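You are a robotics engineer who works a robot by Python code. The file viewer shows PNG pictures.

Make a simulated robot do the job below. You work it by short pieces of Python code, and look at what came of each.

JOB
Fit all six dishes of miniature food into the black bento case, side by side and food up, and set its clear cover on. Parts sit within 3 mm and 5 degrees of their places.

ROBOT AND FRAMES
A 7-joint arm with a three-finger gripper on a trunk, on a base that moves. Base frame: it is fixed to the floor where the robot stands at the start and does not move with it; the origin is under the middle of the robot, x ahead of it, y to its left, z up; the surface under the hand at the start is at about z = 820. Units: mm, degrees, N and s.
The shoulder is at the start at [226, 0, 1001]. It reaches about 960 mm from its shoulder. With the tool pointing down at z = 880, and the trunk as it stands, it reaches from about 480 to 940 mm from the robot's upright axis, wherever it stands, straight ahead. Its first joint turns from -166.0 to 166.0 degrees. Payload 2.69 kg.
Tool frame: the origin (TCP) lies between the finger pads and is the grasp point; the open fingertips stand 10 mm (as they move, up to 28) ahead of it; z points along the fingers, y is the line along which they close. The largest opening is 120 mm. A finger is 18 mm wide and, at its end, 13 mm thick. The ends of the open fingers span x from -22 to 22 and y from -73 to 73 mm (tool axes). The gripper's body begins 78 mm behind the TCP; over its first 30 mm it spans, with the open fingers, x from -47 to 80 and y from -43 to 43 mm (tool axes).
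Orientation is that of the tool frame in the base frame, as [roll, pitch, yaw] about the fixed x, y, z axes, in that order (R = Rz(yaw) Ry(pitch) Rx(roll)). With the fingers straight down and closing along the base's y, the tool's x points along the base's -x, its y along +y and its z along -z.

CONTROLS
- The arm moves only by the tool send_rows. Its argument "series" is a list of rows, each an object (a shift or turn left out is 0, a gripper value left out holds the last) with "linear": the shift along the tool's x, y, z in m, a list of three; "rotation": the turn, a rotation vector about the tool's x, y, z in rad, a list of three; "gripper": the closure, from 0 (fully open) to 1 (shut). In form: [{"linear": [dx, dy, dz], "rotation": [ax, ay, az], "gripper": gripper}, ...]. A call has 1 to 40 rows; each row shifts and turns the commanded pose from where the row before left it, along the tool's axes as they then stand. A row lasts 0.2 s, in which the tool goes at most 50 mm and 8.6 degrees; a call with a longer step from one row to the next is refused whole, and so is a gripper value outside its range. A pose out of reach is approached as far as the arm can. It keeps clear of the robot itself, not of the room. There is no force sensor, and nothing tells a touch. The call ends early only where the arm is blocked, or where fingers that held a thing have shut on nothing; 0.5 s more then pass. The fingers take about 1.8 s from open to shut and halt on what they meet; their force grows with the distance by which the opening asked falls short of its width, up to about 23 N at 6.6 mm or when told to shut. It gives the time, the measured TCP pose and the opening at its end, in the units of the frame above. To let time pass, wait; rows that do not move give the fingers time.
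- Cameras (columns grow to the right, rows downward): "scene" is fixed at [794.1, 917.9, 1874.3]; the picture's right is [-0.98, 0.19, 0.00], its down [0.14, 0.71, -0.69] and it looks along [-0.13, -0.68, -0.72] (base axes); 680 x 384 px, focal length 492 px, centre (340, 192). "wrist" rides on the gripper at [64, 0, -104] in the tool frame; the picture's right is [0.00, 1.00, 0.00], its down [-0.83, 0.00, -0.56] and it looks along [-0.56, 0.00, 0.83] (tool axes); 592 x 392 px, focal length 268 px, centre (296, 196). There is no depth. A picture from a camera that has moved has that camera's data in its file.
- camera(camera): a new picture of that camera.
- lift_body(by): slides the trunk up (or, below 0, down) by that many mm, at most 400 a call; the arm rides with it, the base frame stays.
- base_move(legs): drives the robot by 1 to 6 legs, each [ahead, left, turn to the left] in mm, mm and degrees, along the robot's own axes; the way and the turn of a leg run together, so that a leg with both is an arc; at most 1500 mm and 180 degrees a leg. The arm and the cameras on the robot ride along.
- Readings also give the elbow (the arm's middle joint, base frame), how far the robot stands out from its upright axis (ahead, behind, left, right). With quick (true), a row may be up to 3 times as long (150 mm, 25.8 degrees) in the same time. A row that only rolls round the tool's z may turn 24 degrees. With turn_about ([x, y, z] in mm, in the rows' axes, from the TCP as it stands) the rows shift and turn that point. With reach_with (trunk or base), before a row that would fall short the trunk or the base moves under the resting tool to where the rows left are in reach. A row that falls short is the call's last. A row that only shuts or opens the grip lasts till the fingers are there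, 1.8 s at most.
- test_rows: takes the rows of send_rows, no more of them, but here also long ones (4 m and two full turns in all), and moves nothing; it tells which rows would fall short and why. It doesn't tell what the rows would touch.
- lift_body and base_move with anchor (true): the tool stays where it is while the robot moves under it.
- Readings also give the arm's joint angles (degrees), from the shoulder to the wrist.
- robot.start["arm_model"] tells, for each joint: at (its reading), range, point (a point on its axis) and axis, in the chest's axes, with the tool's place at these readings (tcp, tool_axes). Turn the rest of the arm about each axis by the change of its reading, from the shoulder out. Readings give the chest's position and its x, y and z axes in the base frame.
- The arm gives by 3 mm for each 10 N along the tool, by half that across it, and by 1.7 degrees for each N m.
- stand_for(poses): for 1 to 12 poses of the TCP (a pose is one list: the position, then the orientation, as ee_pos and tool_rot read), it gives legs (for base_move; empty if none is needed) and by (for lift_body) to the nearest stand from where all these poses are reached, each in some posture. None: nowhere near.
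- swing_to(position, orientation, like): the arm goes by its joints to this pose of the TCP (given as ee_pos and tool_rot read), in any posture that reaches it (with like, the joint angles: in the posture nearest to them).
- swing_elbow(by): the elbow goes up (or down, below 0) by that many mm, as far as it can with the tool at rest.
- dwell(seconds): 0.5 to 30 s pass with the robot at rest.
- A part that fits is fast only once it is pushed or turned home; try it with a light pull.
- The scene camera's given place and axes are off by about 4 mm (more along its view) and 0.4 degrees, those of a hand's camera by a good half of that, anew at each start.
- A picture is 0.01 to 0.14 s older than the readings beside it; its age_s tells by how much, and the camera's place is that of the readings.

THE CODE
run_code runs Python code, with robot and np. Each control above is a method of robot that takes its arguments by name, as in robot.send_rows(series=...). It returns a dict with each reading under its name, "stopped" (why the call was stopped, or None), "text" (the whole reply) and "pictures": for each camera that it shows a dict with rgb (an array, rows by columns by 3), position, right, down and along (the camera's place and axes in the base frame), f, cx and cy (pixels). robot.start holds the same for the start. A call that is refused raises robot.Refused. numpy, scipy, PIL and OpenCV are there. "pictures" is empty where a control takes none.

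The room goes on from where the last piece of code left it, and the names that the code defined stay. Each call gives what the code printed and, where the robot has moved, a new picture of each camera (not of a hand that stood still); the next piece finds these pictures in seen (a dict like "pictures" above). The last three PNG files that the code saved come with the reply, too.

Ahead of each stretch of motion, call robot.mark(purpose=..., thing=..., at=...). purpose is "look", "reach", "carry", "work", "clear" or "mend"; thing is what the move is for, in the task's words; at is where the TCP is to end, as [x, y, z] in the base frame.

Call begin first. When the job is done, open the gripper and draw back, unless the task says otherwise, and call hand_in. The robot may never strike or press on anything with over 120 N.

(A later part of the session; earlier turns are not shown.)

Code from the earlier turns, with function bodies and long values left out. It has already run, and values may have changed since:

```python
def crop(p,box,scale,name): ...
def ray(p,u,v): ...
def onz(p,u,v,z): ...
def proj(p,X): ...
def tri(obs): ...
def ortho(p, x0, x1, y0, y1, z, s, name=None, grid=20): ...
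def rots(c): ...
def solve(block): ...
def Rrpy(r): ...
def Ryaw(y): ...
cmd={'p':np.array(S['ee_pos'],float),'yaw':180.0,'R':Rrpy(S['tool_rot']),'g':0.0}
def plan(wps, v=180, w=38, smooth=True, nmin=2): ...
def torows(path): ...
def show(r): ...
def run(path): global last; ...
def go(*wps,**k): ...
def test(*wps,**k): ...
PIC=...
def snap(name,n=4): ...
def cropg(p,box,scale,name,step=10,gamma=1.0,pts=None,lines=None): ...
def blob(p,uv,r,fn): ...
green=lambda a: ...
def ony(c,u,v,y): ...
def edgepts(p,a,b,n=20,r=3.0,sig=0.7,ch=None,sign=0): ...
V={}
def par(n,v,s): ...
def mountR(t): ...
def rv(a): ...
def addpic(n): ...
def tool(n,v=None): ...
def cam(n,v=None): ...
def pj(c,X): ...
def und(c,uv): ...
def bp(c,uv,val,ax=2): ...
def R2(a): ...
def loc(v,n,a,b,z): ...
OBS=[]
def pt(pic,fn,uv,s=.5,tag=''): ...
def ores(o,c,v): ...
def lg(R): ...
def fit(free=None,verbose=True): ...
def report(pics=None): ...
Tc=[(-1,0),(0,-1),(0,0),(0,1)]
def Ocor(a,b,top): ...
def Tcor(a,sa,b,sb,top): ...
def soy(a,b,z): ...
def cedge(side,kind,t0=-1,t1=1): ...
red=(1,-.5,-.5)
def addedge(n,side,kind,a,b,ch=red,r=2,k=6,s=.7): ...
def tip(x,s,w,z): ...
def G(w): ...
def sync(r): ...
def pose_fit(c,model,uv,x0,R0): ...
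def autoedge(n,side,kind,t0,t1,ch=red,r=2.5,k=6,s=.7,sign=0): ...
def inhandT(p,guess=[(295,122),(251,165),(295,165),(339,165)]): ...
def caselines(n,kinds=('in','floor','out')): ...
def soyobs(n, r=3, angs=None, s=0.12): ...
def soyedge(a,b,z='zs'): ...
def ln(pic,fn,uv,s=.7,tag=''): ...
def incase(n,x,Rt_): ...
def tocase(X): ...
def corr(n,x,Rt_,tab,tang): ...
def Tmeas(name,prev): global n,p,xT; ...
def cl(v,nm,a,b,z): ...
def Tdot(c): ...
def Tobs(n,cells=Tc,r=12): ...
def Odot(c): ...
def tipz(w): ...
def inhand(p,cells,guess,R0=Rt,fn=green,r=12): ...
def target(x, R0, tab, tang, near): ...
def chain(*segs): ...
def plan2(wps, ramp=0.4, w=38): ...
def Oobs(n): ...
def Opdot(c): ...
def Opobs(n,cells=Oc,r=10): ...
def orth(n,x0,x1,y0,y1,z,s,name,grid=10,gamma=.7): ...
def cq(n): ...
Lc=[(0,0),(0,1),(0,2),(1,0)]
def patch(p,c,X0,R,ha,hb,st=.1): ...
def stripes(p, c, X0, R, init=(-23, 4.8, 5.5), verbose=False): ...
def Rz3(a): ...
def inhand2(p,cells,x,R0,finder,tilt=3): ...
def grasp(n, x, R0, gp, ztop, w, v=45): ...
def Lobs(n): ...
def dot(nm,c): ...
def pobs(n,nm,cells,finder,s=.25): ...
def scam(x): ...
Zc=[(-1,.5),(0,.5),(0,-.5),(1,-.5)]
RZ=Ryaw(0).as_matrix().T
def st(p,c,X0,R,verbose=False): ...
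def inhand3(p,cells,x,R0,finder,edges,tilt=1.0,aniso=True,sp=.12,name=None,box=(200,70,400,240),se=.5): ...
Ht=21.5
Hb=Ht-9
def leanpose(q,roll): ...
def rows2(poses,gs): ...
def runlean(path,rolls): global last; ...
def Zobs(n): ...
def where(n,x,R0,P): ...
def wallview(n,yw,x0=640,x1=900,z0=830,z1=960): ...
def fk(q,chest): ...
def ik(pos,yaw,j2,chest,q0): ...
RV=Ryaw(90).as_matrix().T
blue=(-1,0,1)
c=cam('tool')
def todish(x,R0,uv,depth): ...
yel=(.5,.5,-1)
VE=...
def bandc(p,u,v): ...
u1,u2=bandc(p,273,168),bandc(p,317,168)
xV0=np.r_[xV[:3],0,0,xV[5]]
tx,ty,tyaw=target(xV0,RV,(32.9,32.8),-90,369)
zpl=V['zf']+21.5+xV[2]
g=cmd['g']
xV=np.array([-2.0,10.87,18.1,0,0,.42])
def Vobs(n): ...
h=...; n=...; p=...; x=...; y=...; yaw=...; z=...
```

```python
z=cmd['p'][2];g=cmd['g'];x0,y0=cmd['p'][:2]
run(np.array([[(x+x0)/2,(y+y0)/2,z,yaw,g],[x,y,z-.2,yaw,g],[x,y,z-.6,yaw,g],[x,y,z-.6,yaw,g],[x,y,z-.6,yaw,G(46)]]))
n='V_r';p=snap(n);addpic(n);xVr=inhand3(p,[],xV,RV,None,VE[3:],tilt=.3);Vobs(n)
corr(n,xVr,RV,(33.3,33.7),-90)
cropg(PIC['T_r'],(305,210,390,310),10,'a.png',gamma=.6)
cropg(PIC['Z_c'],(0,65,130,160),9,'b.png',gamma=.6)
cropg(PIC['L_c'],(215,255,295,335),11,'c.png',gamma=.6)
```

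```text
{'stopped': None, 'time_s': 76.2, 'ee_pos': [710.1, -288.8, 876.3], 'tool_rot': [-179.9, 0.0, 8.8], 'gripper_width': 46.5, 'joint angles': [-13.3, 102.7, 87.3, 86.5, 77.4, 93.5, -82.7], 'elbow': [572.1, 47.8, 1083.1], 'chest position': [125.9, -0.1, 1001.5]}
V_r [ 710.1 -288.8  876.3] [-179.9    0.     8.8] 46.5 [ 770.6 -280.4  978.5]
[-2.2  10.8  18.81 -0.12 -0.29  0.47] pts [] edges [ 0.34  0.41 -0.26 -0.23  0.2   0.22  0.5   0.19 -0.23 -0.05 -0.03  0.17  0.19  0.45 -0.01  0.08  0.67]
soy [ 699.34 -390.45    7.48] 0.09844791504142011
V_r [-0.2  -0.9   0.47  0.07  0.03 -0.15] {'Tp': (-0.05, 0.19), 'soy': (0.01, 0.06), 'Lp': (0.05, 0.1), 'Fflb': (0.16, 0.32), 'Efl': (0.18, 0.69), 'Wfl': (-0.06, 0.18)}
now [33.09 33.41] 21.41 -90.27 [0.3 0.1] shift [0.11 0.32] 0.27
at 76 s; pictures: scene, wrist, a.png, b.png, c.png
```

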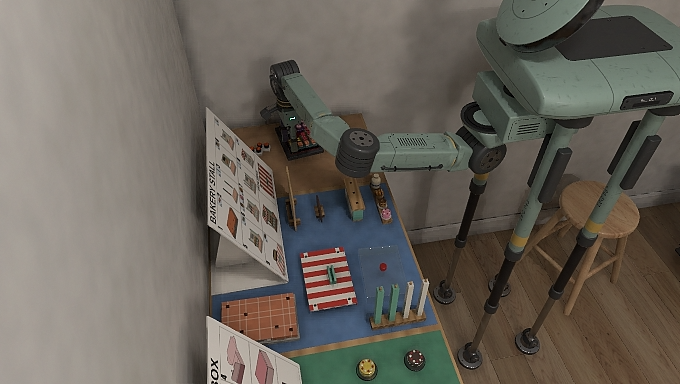

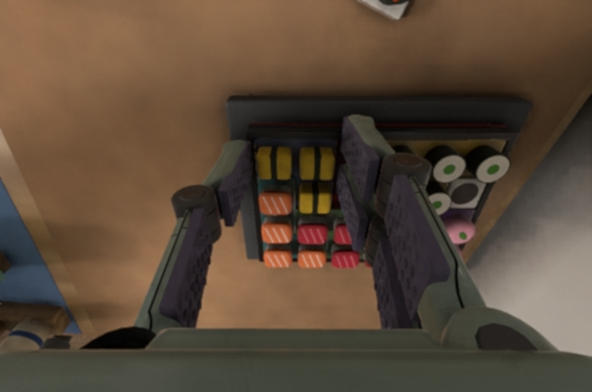

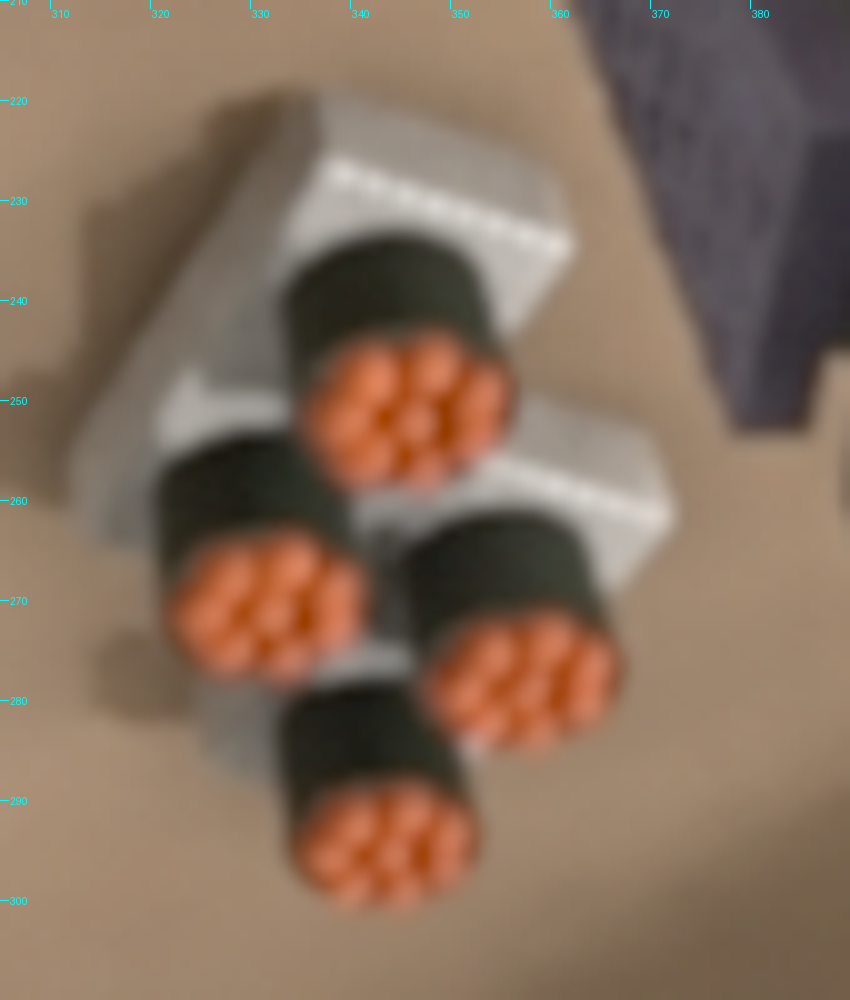

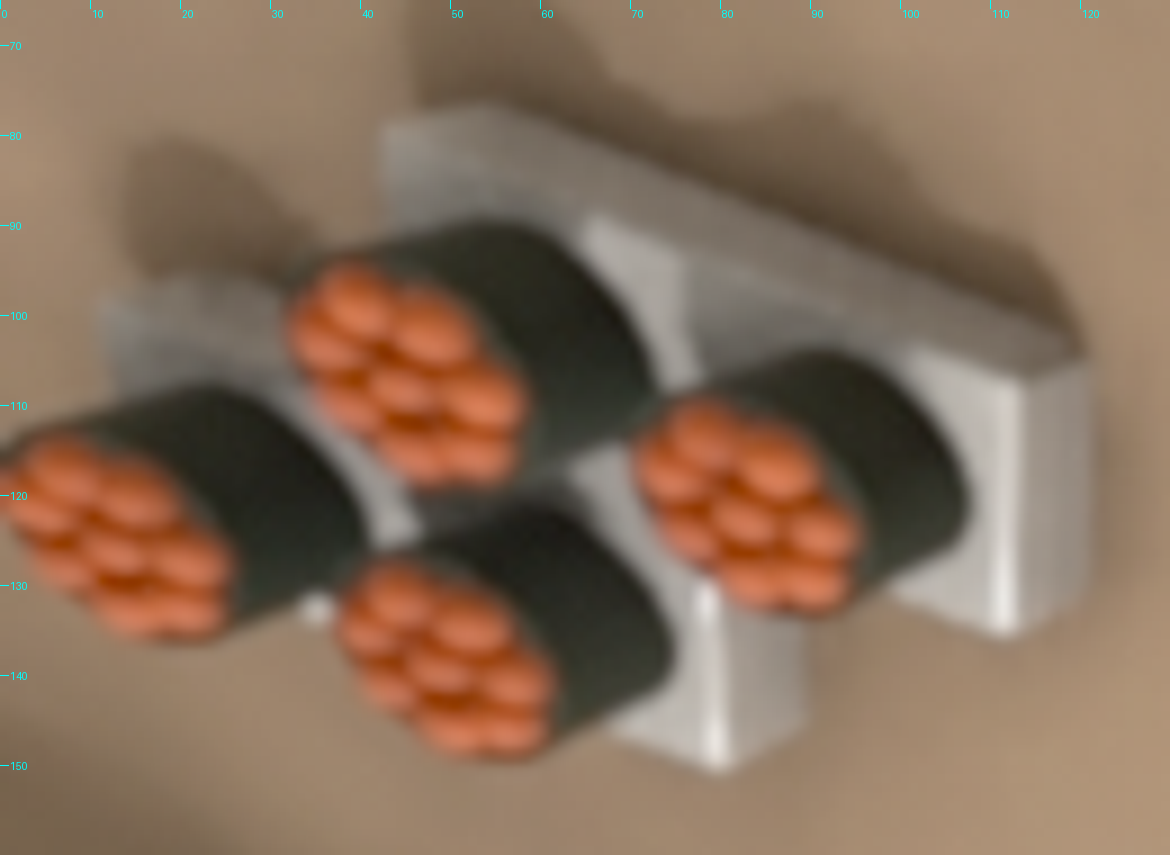

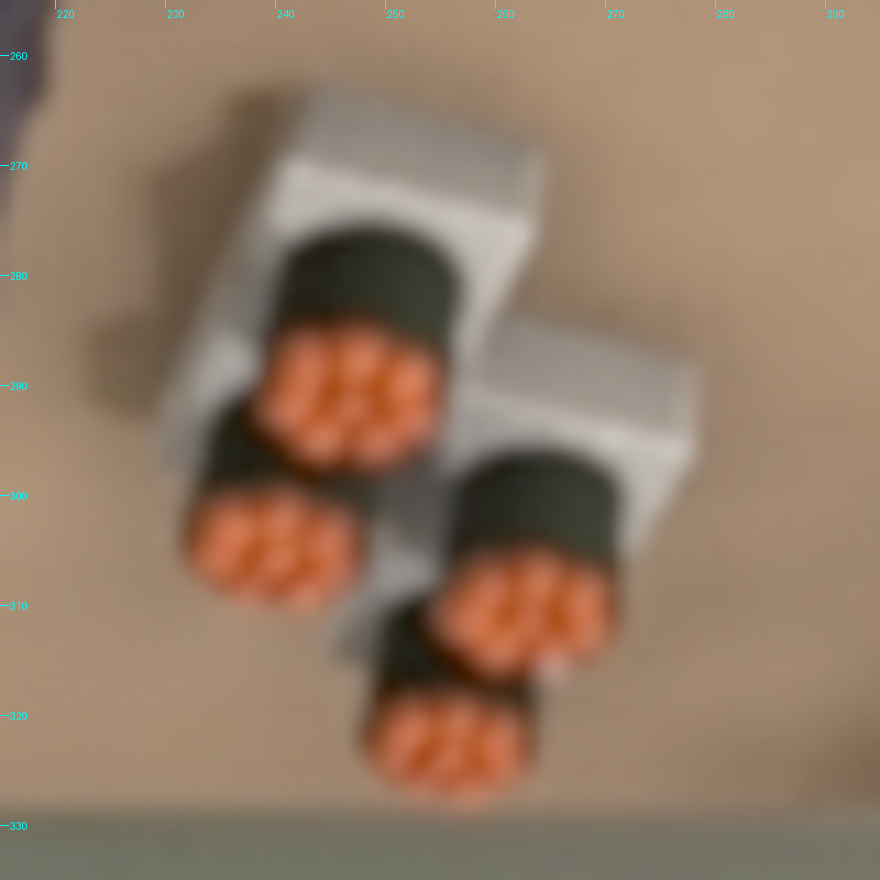

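```python
Sc=[(-1,-.5),(0,-.5),(0,.5),(1,.5)]
def roe(p,c,X0,R):
    X0=np.array(X0,float)
    for it in range(4):
        A,B,I=patch(p,c,X0,R,10.5,10.5,.25);I=np.clip(I,1,None)
        w=np.clip((I[...,0]/I[...,1]-1.6)/.35,0,1)*(np.hypot(A,B)<10.5)*(I[...,0]>40)
        X0=X0+(w*A).sum()/w.sum()*R[:,0]+(w*B).sum()/w.sum()*R[:,1]
    return pj(c,X0)
g0=bp(cam('T_r'),np.array([(346,251),(332,271),(357.5,278),(343.5,294.5)]),V['zt']+21);print(g0)
for k,v,s in [('Sx',g0[:,0].mean(),5),('Sy',g0[:,1].mean(),5),('Sa',-8,5),('hS',21,3)]: par(k,v,s)
def Sdot(c): return lambda v:loc(v,'S',c[0]*22,c[1]*22,v['zt']+v['hS'])
for nm in ('T_r','T_c2','O_c','L_c','Z_c'):
    for c_ in (Sc if nm!='Z_c' else Sc[:3]):
        if nm in('L_c','O_c') and c_ in (Sc[1],Sc[3]): continue
        pt(nm,Sdot(c_),roe(PIC[nm],cam(nm),Sdot(c_)(V),np.eye(3)),.5,'S')
fit(lambda k:k in('Sx','Sy','Sa','hS'))
def Sl(nm,hc):
    L=[];th=np.radians(np.arange(0,361,15))
    out=[(-32.5,-21.5),(10.5,-21.5),(10.5,.5),(32.5,.5),(32.5,21.5),(-10.5,21.5),(-10.5,-.5),(-32.5,-.5),(-32.5,-21.5)]
    for z_ in (0,9): L.append(pj(cam(nm),[loc(V,'S',a,b,V['zt']+z_) for a,b in out]))
    for c_ in Sc[:3:2]:
        for z_ in (9,hc): L.append(pj(cam(nm),[loc(V,'S',c_[0]*22+8*np.cos(t),c_[1]*22+8*np.sin(t),V['zt']+z_) for t in th]))
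    return L
cropg(PIC['T_r'],(305,210,390,310),10,'a.png',gamma=.45,lines=Sl('T_r',20))
cropg(PIC['Z_c'],(0,65,130,160),9,'b.png',gamma=.45,lines=Sl('Z_c',20))
print({k:round(float(V[k]),2) for k in ('zt','hT','hO','hL','hb','zs','zf','zw','tz53','tz77','mz')})
```

```text
[[ 787.24 -318.73  840.84]
 [ 809.34 -323.48  840.84]
 [ 813.84 -302.35  840.84]
 [ 835.3  -307.62  840.84]]
Sx=811.89(0.51) Sy=-313.11(0.23) Sa=-13.22(0.32) hS=20.83(0.47)
{'zt': 819.84, 'hT': 21.77, 'hO': 21.44, 'hL': 21.56, 'hb': 8.71, 'zs': 845.02, 'zf': 835.47, 'zw': 844.46, 'tz53': 26.76, 'tz77': 23.75, 'mz': -101.55}
at 76 s; pictures: a.png, b.png
```

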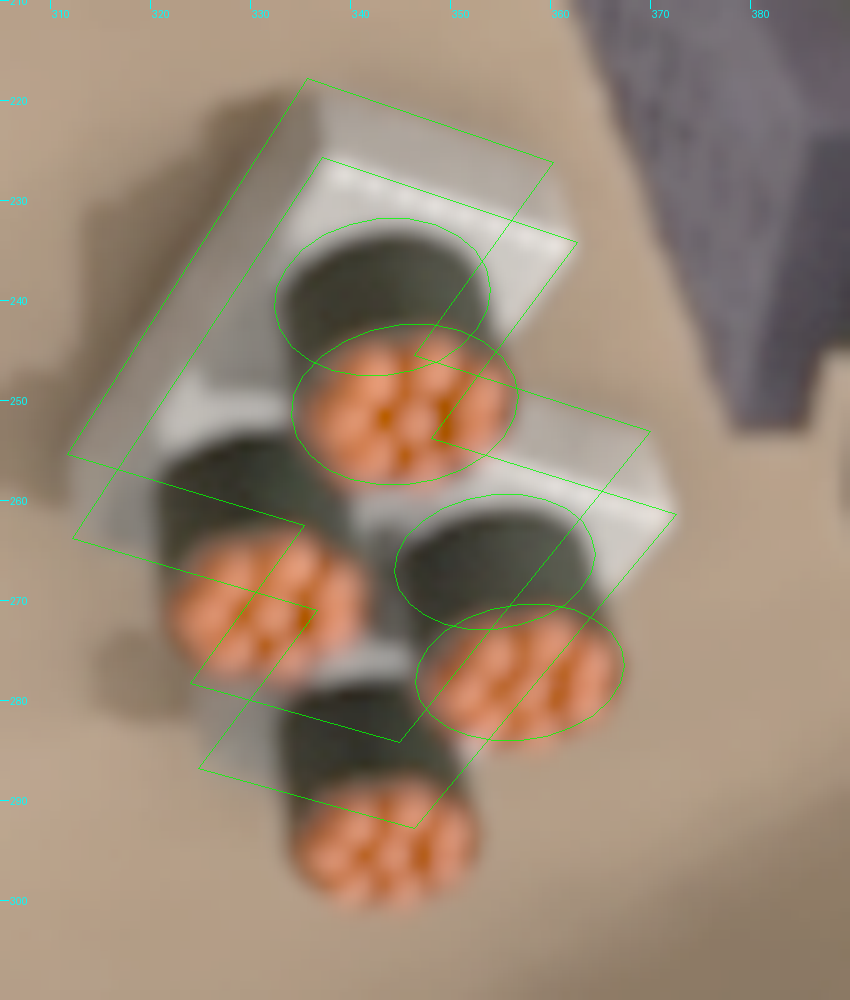

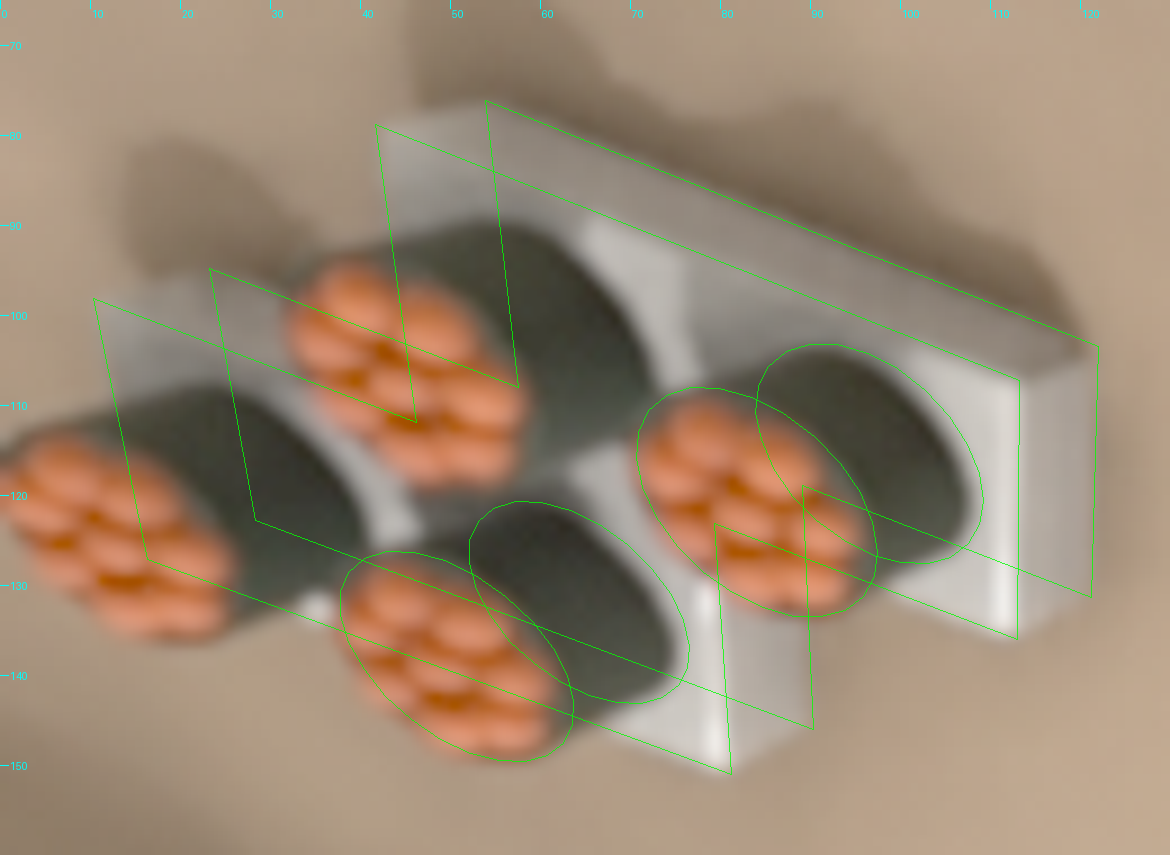

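```python
x,y,z=cmd['p'];yaw=cmd['yaw'];yS=360+V['Sa']+3.5;gp=loc(V,'S',-.7,0,0)
path=plan2([(x,y,899,yaw,G(46),60),(x+20,y-3,906,yaw-3,G(47),110),(gp[0]-8,gp[1]+2,898,yS,G(52),110),(gp[0],gp[1]+.5,882,yS,G(52),40)])
ext=np.array([path[-1]-[0,0,d,0,0] for d in (7,14,20)])
tt=robot.test_rows(series=torows(np.vstack([path,ext])))['text'];print(tt)
if 'every row' in tt:
    robot.mark(purpose='reach',thing='dish of salmon roe',at=[gp[0],gp[1],864])
    run(path)
    n='S_p';p=snap(n);addpic(n)
    white=(-.6,0,1)
    SE=[(32.5,3,32.5,19,20.6,white),(30,.5,14,.5,11.5,white),(30,21.5,14,21.5,11.5,white),(10.5,-4,10.5,-19,20.6,white),(8,-21.5,-8,-21.5,11.5,white)]
    xS=inhand3(p,Sc,[.7,0,41.3,0,0,3.5],RZ,roe,SE,tilt=.2,aniso=False,sp=.25,name='a.png',box=(200,50,400,220))
```

```text
every row is in reach
{'stopped': None, 'time_s': 78.8, 'ee_pos': [811.1, -313.1, 882.7], 'tool_rot': [179.9, -0.2, -9.5], 'gripper_width': 52.6, 'joint angles': [0.5, 101.2, 89.8, 54.5, 81.0, 96.4, -45.9], 'elbow': [578.2, -38.9, 1070.1], 'chest position': [125.9, -0.1, 1001.5]}
S_p [ 811.1 -313.1  882.7] [179.9  -0.2  -9.5] 52.6 [ 873.6 -323.5  985.8]
[ 1.95 -0.45 40.79 -0.05  0.09  4.19] pts [ 0.31  0.56  1.01  0.44  0.77 -0.67  0.14 -0.41] edges [-0.18 -0.65  0.16 -0.21 -0.18]
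at 79 s; pictures: scene, wrist, a.png
```

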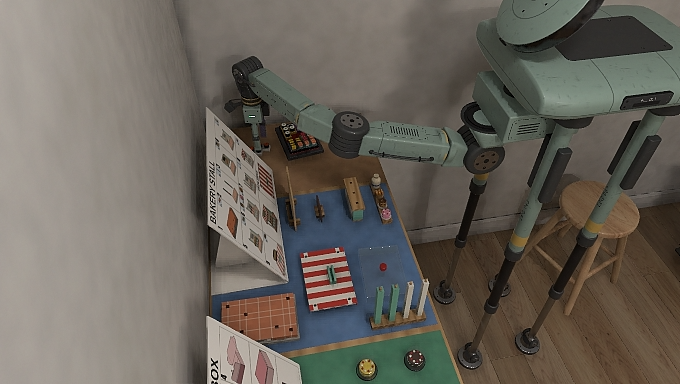

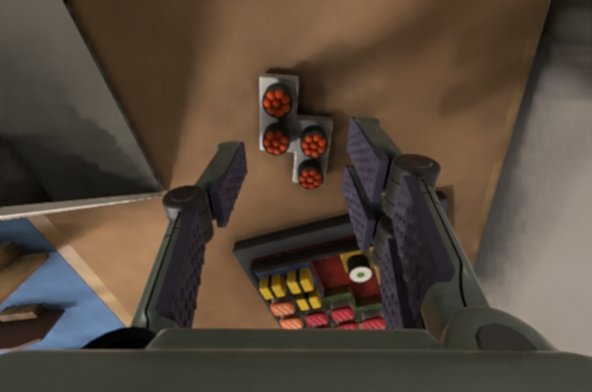

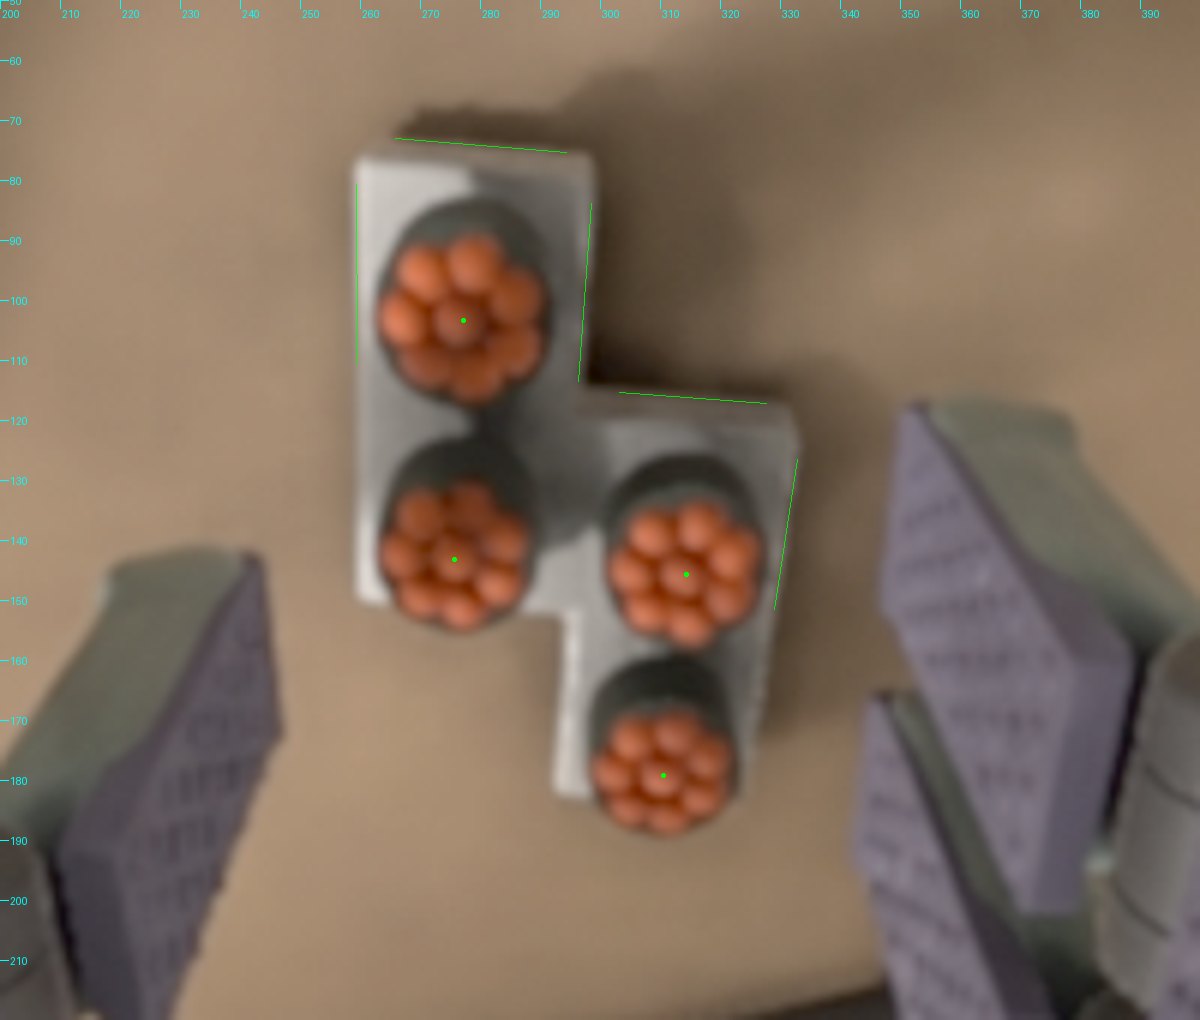

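```python
q=cmd['p']+cmd['R'].apply([1.0,-.95,0]);yaw=cmd['yaw']-.7;g=cmd['g']
path=plan2([(q[0],q[1],873,yaw,g,35),(q[0],q[1],863.6,yaw,g,35)])
run(np.vstack([path,path[-1],[*path[-1][:4],G(31)]]))
n='S_g';p=snap(n)
xS=inhand3(p,Sc,[.7,.5,23,0,0,3.5],RZ,roe,SE[:4],tilt=1,aniso=False,sp=.25,name='a.png',box=(200,70,400,240))
```

```text
{'stopped': None, 'time_s': 81.0, 'ee_pos': [811.6, -313.1, 864.3], 'tool_rot': [-180.0, -0.1, -10.6], 'gripper_width': 36.6, 'joint angles': [0.1, 99.8, 90.5, 55.4, 81.7, 95.0, -45.2], 'elbow': [579.9, -36.4, 1061.8], 'chest position': [125.9, -0.1, 1001.5]}
S_g [ 811.6 -313.1  864.3] [-180.    -0.1  -10.6] 36.6 [ 873.9 -324.7  967. ]
[ 0.68  0.2  22.87 -0.81  0.32  3.69] pts [ 0.79 -1.64  1.85  0.39 -8.89  0.31  0.47 -0.04] edges [-0.22 -0.64  0.26 -0.41]
at 81 s; pictures: scene, wrist, a.png
```

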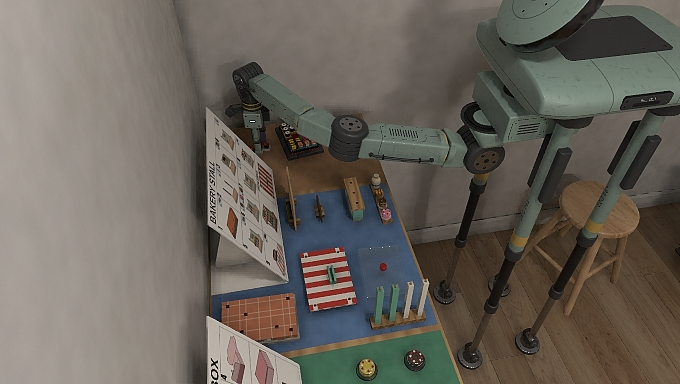

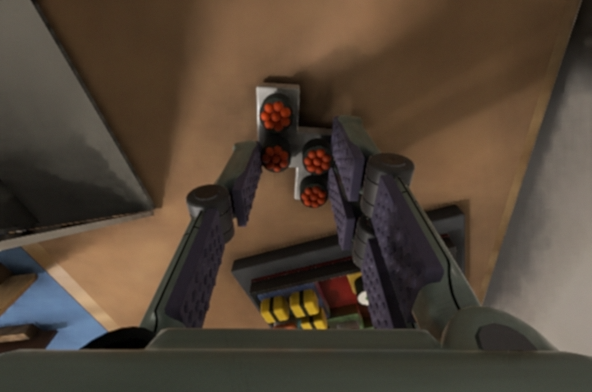

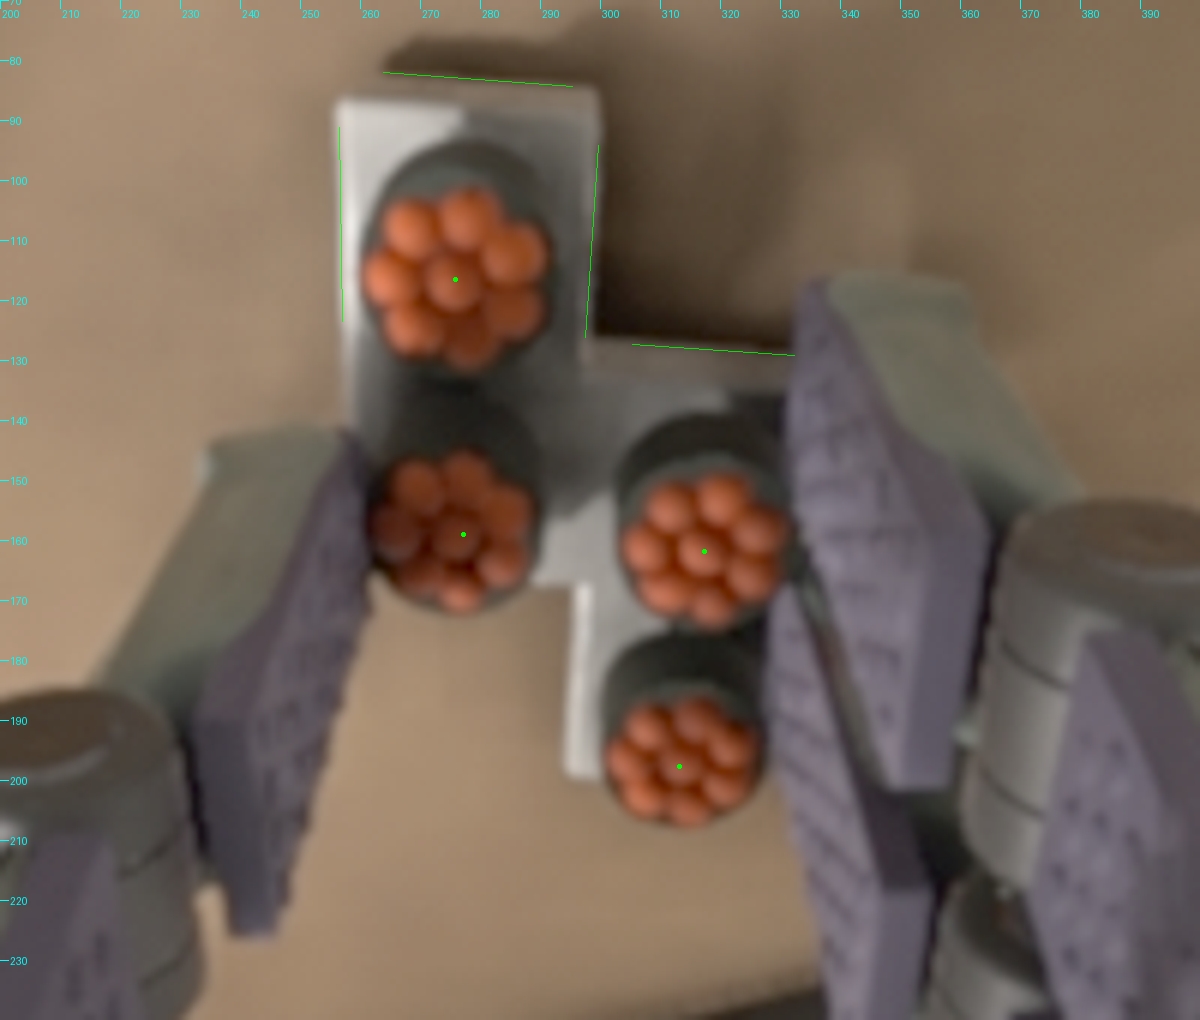

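```python
def roe(p,c,X0,R):
    X0=np.array(X0,float)
    for it in range(4):
        A,B,I=patch(p,c,X0,R,10.5,10.5,.25);I=np.clip(I,1,None)
        w=np.clip(((I[...,0]+2)/(I[...,1]+2)-1.55)/.35,0,1)*(np.hypot(A,B)<9.5)*(I[...,0]>18)
        X0=X0+(w*A).sum()/w.sum()*R[:,0]+(w*B).sum()/w.sum()*R[:,1]
    return pj(c,X0)
SE=SE[:4]+[(-13,-.5,-30,-.5,11.3,white),(-10.5,1,-10.5,2.5,11.5,white),(-32.5,-1.5,-32.5,-3,11.5,white)]
xS=inhand3(p,Sc,xS,RZ,roe,SE,tilt=1,aniso=False,sp=.25)
t=loc(V,'C',11,0,0);robot.mark(purpose='carry',thing='dish of salmon roe',at=[t[0],t[1],886])
x,y,z=cmd['p'];run(plan2([(x,y,z+7,cmd['yaw'],cmd['g'],18)]))
p=snap('S_l');xS=inhand3(p,Sc,xS,RZ,roe,SE,tilt=1,aniso=False,sp=.25)
```

```text
[ 0.53  0.4  23.2   0.11  0.67  3.75] pts [-1.02 -1.74  1.14 -0.02 -1.34  3.05  0.37 -0.77] edges [-0.2  -0.58  0.27 -0.2   0.33  0.15  0.03]
{'stopped': None, 'time_s': 82.1, 'ee_pos': [811.6, -312.3, 870.4], 'tool_rot': [-180.0, -0.1, -10.6], 'gripper_width': 36.6, 'joint angles': [0.2, 100.3, 90.3, 55.0, 81.5, 95.6, -45.0], 'elbow': [581.7, -36.0, 1065.0], 'chest position': [125.9, -0.1, 1001.5]}
S_l [ 811.6 -312.3  870.4] [-180.    -0.1  -10.6] 36.6 [ 873.8 -325.4  973.9]
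[ 0.59  0.42 22.99  0.18  0.85  3.9 ] pts [-1.14 -1.51  1.37  0.25 -1.16  3.07  0.27 -1.13] edges [-0.16 -0.54  0.29 -0.18  0.3   0.1   0.03]
at 82 s; pictures: scene, wrist
```

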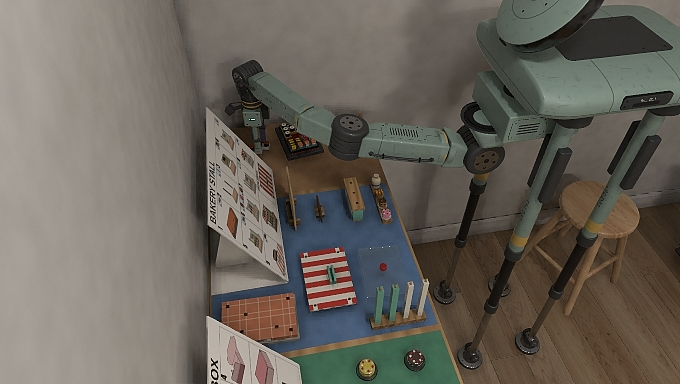

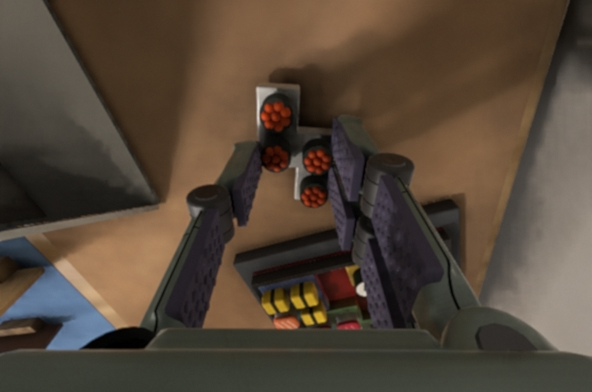

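```python
xS=np.array([.56,.41,23.1,0,0,3.82])
tx,ty,tyaw=target(xS,RZ,(10.7,.2),0,372);zpl=V['zf']+20.8+xS[2];print(tx,ty,tyaw,zpl)
x,y,z=cmd['p'];yaw=cmd['yaw'];g=cmd['g']
run(plan2([(x-3,y,895,yaw+2,g,70),(x-25,y-5,910,yaw+7,g,80),(tx+3,ty+1,910,tyaw,g,90),(tx+.2,ty+.5,906,tyaw,g,20),(tx+.2,ty+.5,zpl+12.5,tyaw,g,20)]))
n='S_c';p=snap(n);addpic(n)
cropg(p,(120,60,500,280),4,'b.png',gamma=.55,step=20)
inhand3(p,Sc,xS,RZ,roe,SE,tilt=1,aniso=False,sp=.25)
```

```text
690.189237512246 -335.71652805111603 372.5122504640527 879.371552102285
{'stopped': None, 'time_s': 85.7, 'ee_pos': [690.8, -336.3, 891.7], 'tool_rot': [-179.9, 0.0, 12.1], 'gripper_width': 36.6, 'joint angles': [-6.5, 103.7, 86.9, 82.6, 76.6, 95.0, -89.2], 'elbow': [575.5, 5.6, 1087.5], 'chest position': [125.9, -0.1, 1001.6]}
S_c [ 690.8 -336.3  891.7] [-179.9    0.    12.1] 36.6 [ 752.1 -325.2  994.2]
[ 0.73  0.28 22.65  0.48  0.72  3.92] pts [  0.92 -12.8    2.03   1.24  -3.43  -6.13  -0.32   1.63] edges [-0.07 -0.51  0.27 -0.03 -0.04 -0.39]
at 86 s; pictures: scene, wrist, b.png
```

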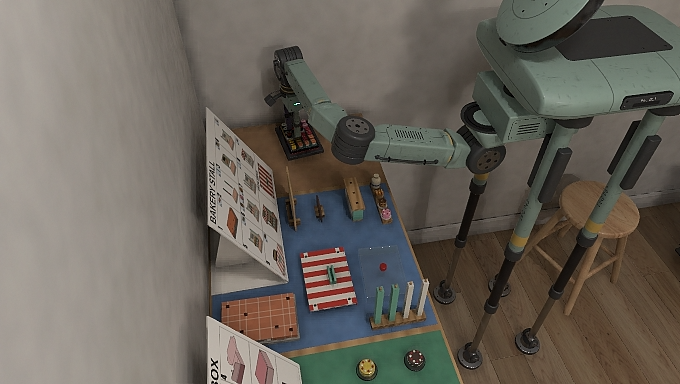

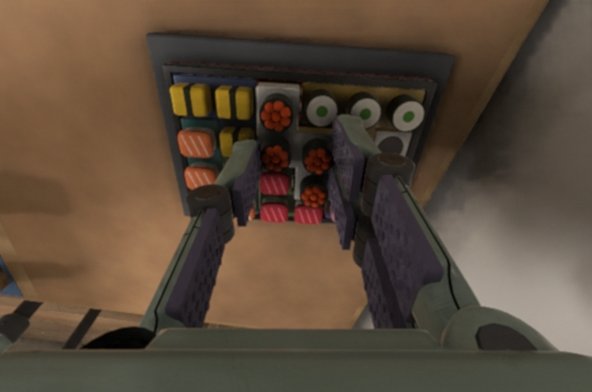

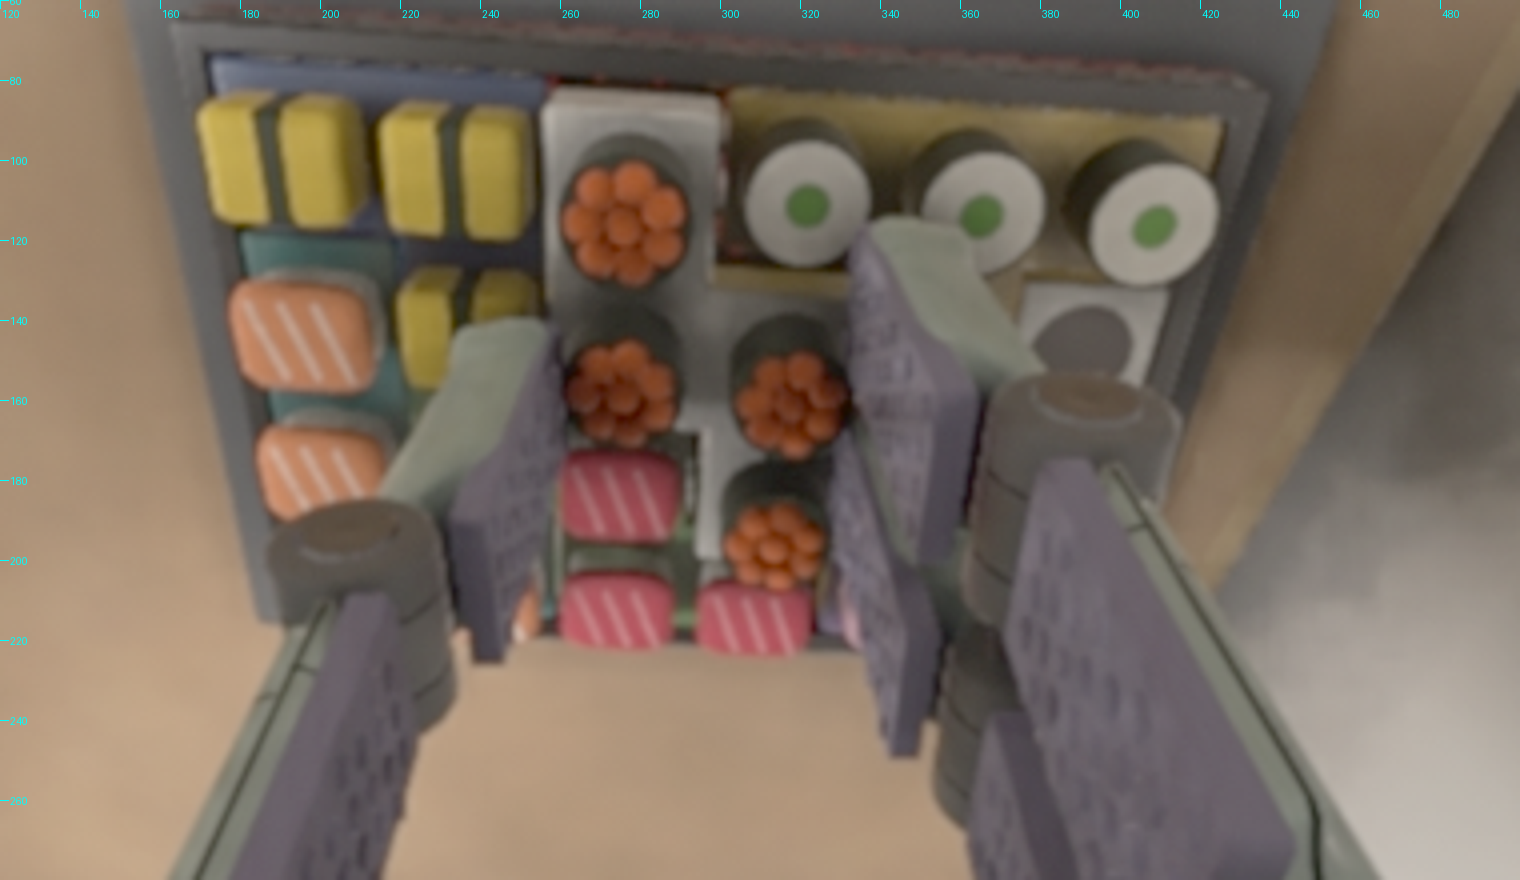

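```python
def Sobs(n):
    Tobs(n,[Tc[1],Tc[3]],r=9);fit(lambda k:k.startswith(n+'.'),False)
    pobs(n,'L',[Lc[2]],st,.3);pobs(n,'Z',[Zc[1],Zc[2]],st,.3)
    for a in [('F','fl',-.85,.9,red,2.5,8,.9),('E','fl',0,.9,red,2.5,5,.7),('W','fl',.2,.9,red,2.5,5,.7),('F','in',-.9,-.1,yel,2,6,.9)]: autoedge(n,*a)
    fit(verbose=False);report([n])
Sobs(n)
x,y,yaw,h=corr(n,xS,RZ,(10.7,.25),0)
if np.hypot(x-cmd['p'][0],y-cmd['p'][1])<1 and abs(yaw-cmd['yaw'])<.8:
    z=cmd['p'][2];g=cmd['g'];dz=h-20.8-7.0
    run(np.array([[x,y,z-dz*f,yaw,g] for f in (0,.12,.35,.6,.85,1)]))
    n='S_d';p=snap(n);addpic(n);inhand3(p,Sc[1::2],xS,RZ,roe,SE[1:3]+SE[4:],tilt=1,aniso=False,sp=.25);Sobs(n)
    x,y,yaw,h=corr(n,xS,RZ,(10.7,.2),0)
    cropg(p,(120,60,500,280),4,'b.png',gamma=.55,step=20)
```

```text
S_c [-0.08 -0.75 -0.91  0.18  0.14 -0.25] {'Tp': (-0.01, 0.03), 'Lp': (-0.08, 0.03), 'Zp': (-0.09, 0.05), 'Ffl': (1.46, 0.24), 'Efl': (0.08, 0.08), 'Wfl': (0.01, 0.15), 'Fin': (-0.62, 0.22)}
now [10.75  0.07] 32.34 -0.24 [ 0.14 -0.18] shift [-0.07  0.16] 0.24
{'stopped': None, 'time_s': 87.1, 'ee_pos': [689.5, -335.3, 887.7], 'tool_rot': [-179.7, 0.1, 12.7], 'gripper_width': 36.6, 'joint angles': [-6.6, 103.5, 87.1, 83.0, 76.7, 94.6, -89.8], 'elbow': [576.1, 7.5, 1084.7], 'chest position': [125.9, -0.1, 1001.6]}
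S_d [ 689.5 -335.3  887.7] [-179.7    0.1   12.7] 36.6 [ 751.6 -322.9  990. ]
[ 0.78  0.19 22.9   0.18  0.38  3.92] pts [ 1.04 -0.05 -0.82  0.19] edges [-0.34  0.23 -0.06 -0.1  -0.09]
S_d [-0.66 -0.88 -0.12  0.21  0.19  0.04] {'Tp': (0.0, 0.02), 'Lp': (-0.18, 0.06), 'Zp': (-0.04, 0.04), 'Ffl': (1.22, 0.25), 'Efl': (0.06, 0.11), 'Wfl': (-0.03, 0.14), 'Fin': (-0.66, 0.35)}
now [10.08  0.21] 28.6 0.3 [ 0.19 -0.21] shift [0.62 0.09] -0.3
at 87 s; pictures: scene, wrist, b.png
```

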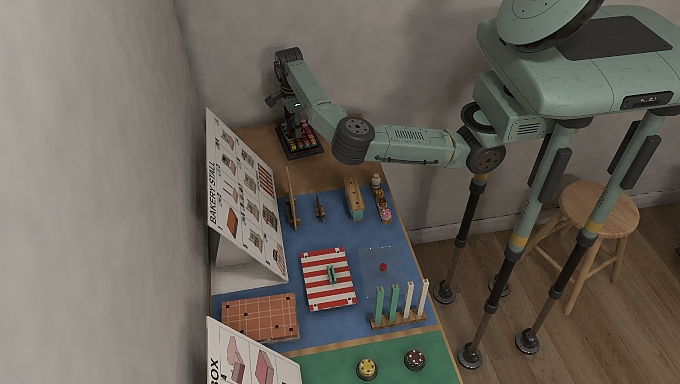

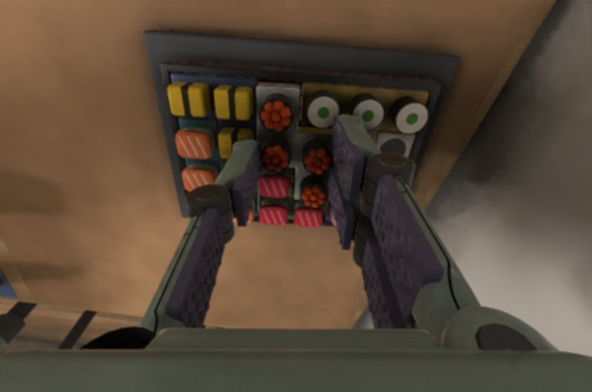

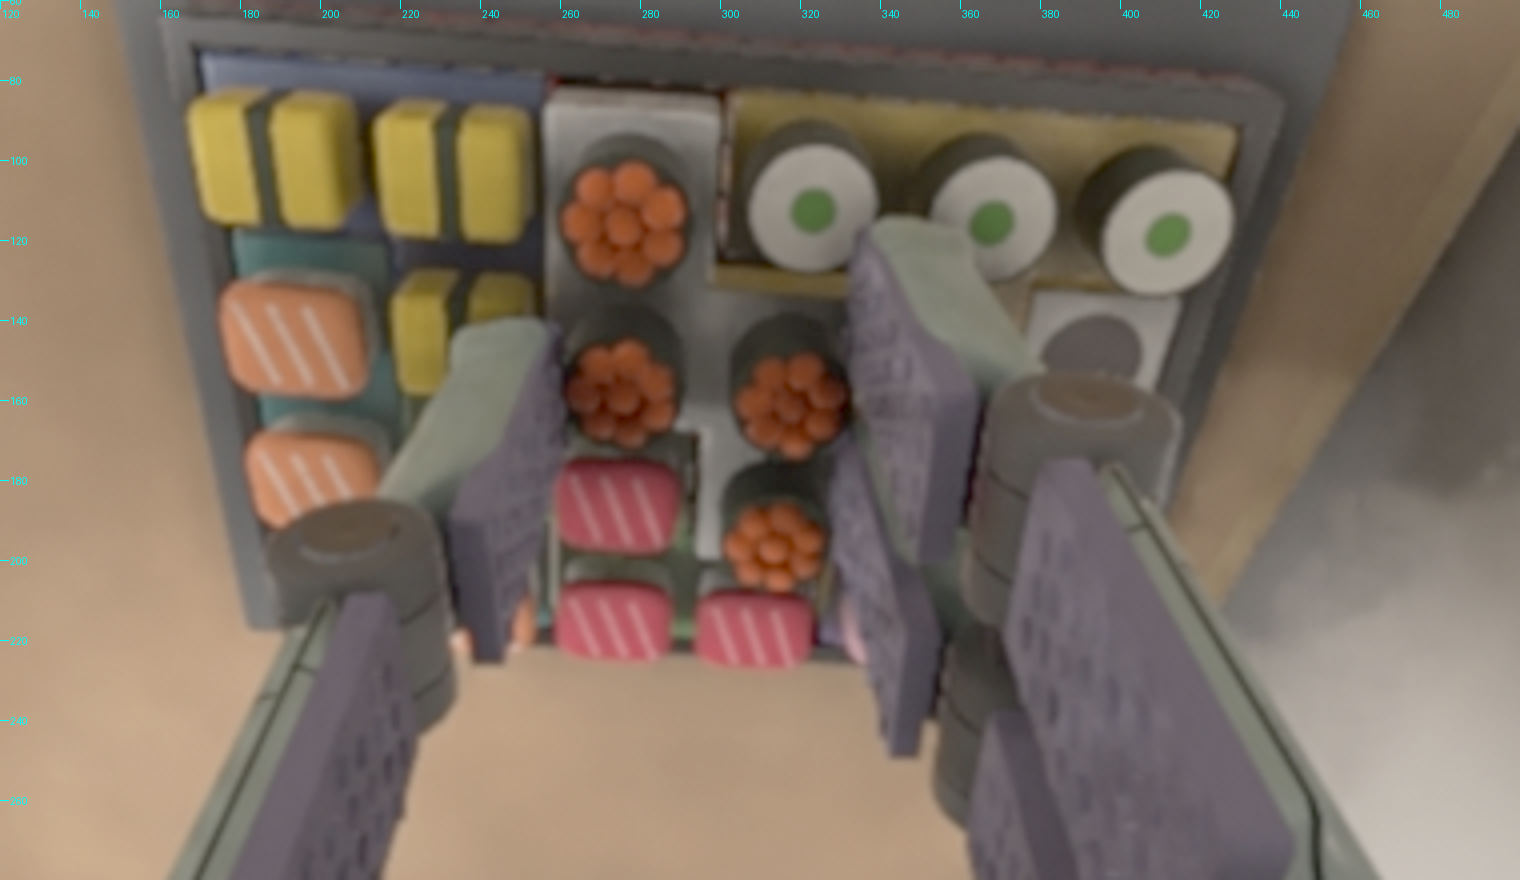

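```python
OBS[:]=[o for o in OBS if o['tag']!='Ffl']
def Sobs(n):
    Tobs(n,[Tc[1],Tc[3]],r=9);fit(lambda k:k.startswith(n+'.'),False)
    pobs(n,'L',[Lc[2]],st,.3);pobs(n,'Z',[Zc[1],Zc[2]],st,.3)
    for a in [('E','fl',0,.9,red,2.5,5,.7),('W','fl',.2,.9,red,2.5,5,.7)]: autoedge(n,*a)
    fit(verbose=False);report([n])
z=cmd['p'][2];g=cmd['g'];x-=.15;yaw+=.1
run(np.array([[x,y,z-.3,yaw,g],[x,y,z-.8,yaw,g],[x,y,z-.8,yaw,g],[x,y,z-.8,yaw,g],[x,y,z-.8,yaw,G(43)]]))
n='S_r';p=snap(n);addpic(n);Sobs(n)
xSr=inhand3(p,Sc[1::2],xS+[0,0,7,0,0,0],RZ,roe,SE[1:3],tilt=1,aniso=False,sp=.25)
corr(n,xSr,RZ,(11,0),0)
cropg(p,(120,60,500,280),4,'b.png',gamma=.55,step=20)
```

```text
{'stopped': None, 'time_s': 88.4, 'ee_pos': [691.2, -334.9, 886.8], 'tool_rot': [-179.7, 0.1, 12.7], 'gripper_width': 42.9, 'joint angles': [-6.6, 103.5, 87.2, 82.7, 76.8, 94.6, -89.7], 'elbow': [576.1, 7.5, 1084.7], 'chest position': [125.9, -0.1, 1001.6]}
S_r [ 691.2 -334.9  886.8] [-179.7    0.1   12.7] 42.9 [ 752.4 -323.9  991.1]
S_r [-0.11 -0.94  0.36  0.19  0.09  0.18] {'Tp': (-0.02, 0.04), 'Lp': (0.11, 0.03), 'Zp': (0.04, 0.08), 'Efl': (-0.05, 0.13), 'Wfl': (-0.16, 0.14)}
[ 0.67  1.35 30.81 -0.61  0.59  4.  ] pts [ 0.64  0.37  0.16 -0.23] edges [-0.51  0.22]
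now [11.34 -0.89] 20.55 0.04 [-0.6  0.3] shift [-0.47  0.83] -0.04
at 88 s; pictures: scene, wrist, b.png
```

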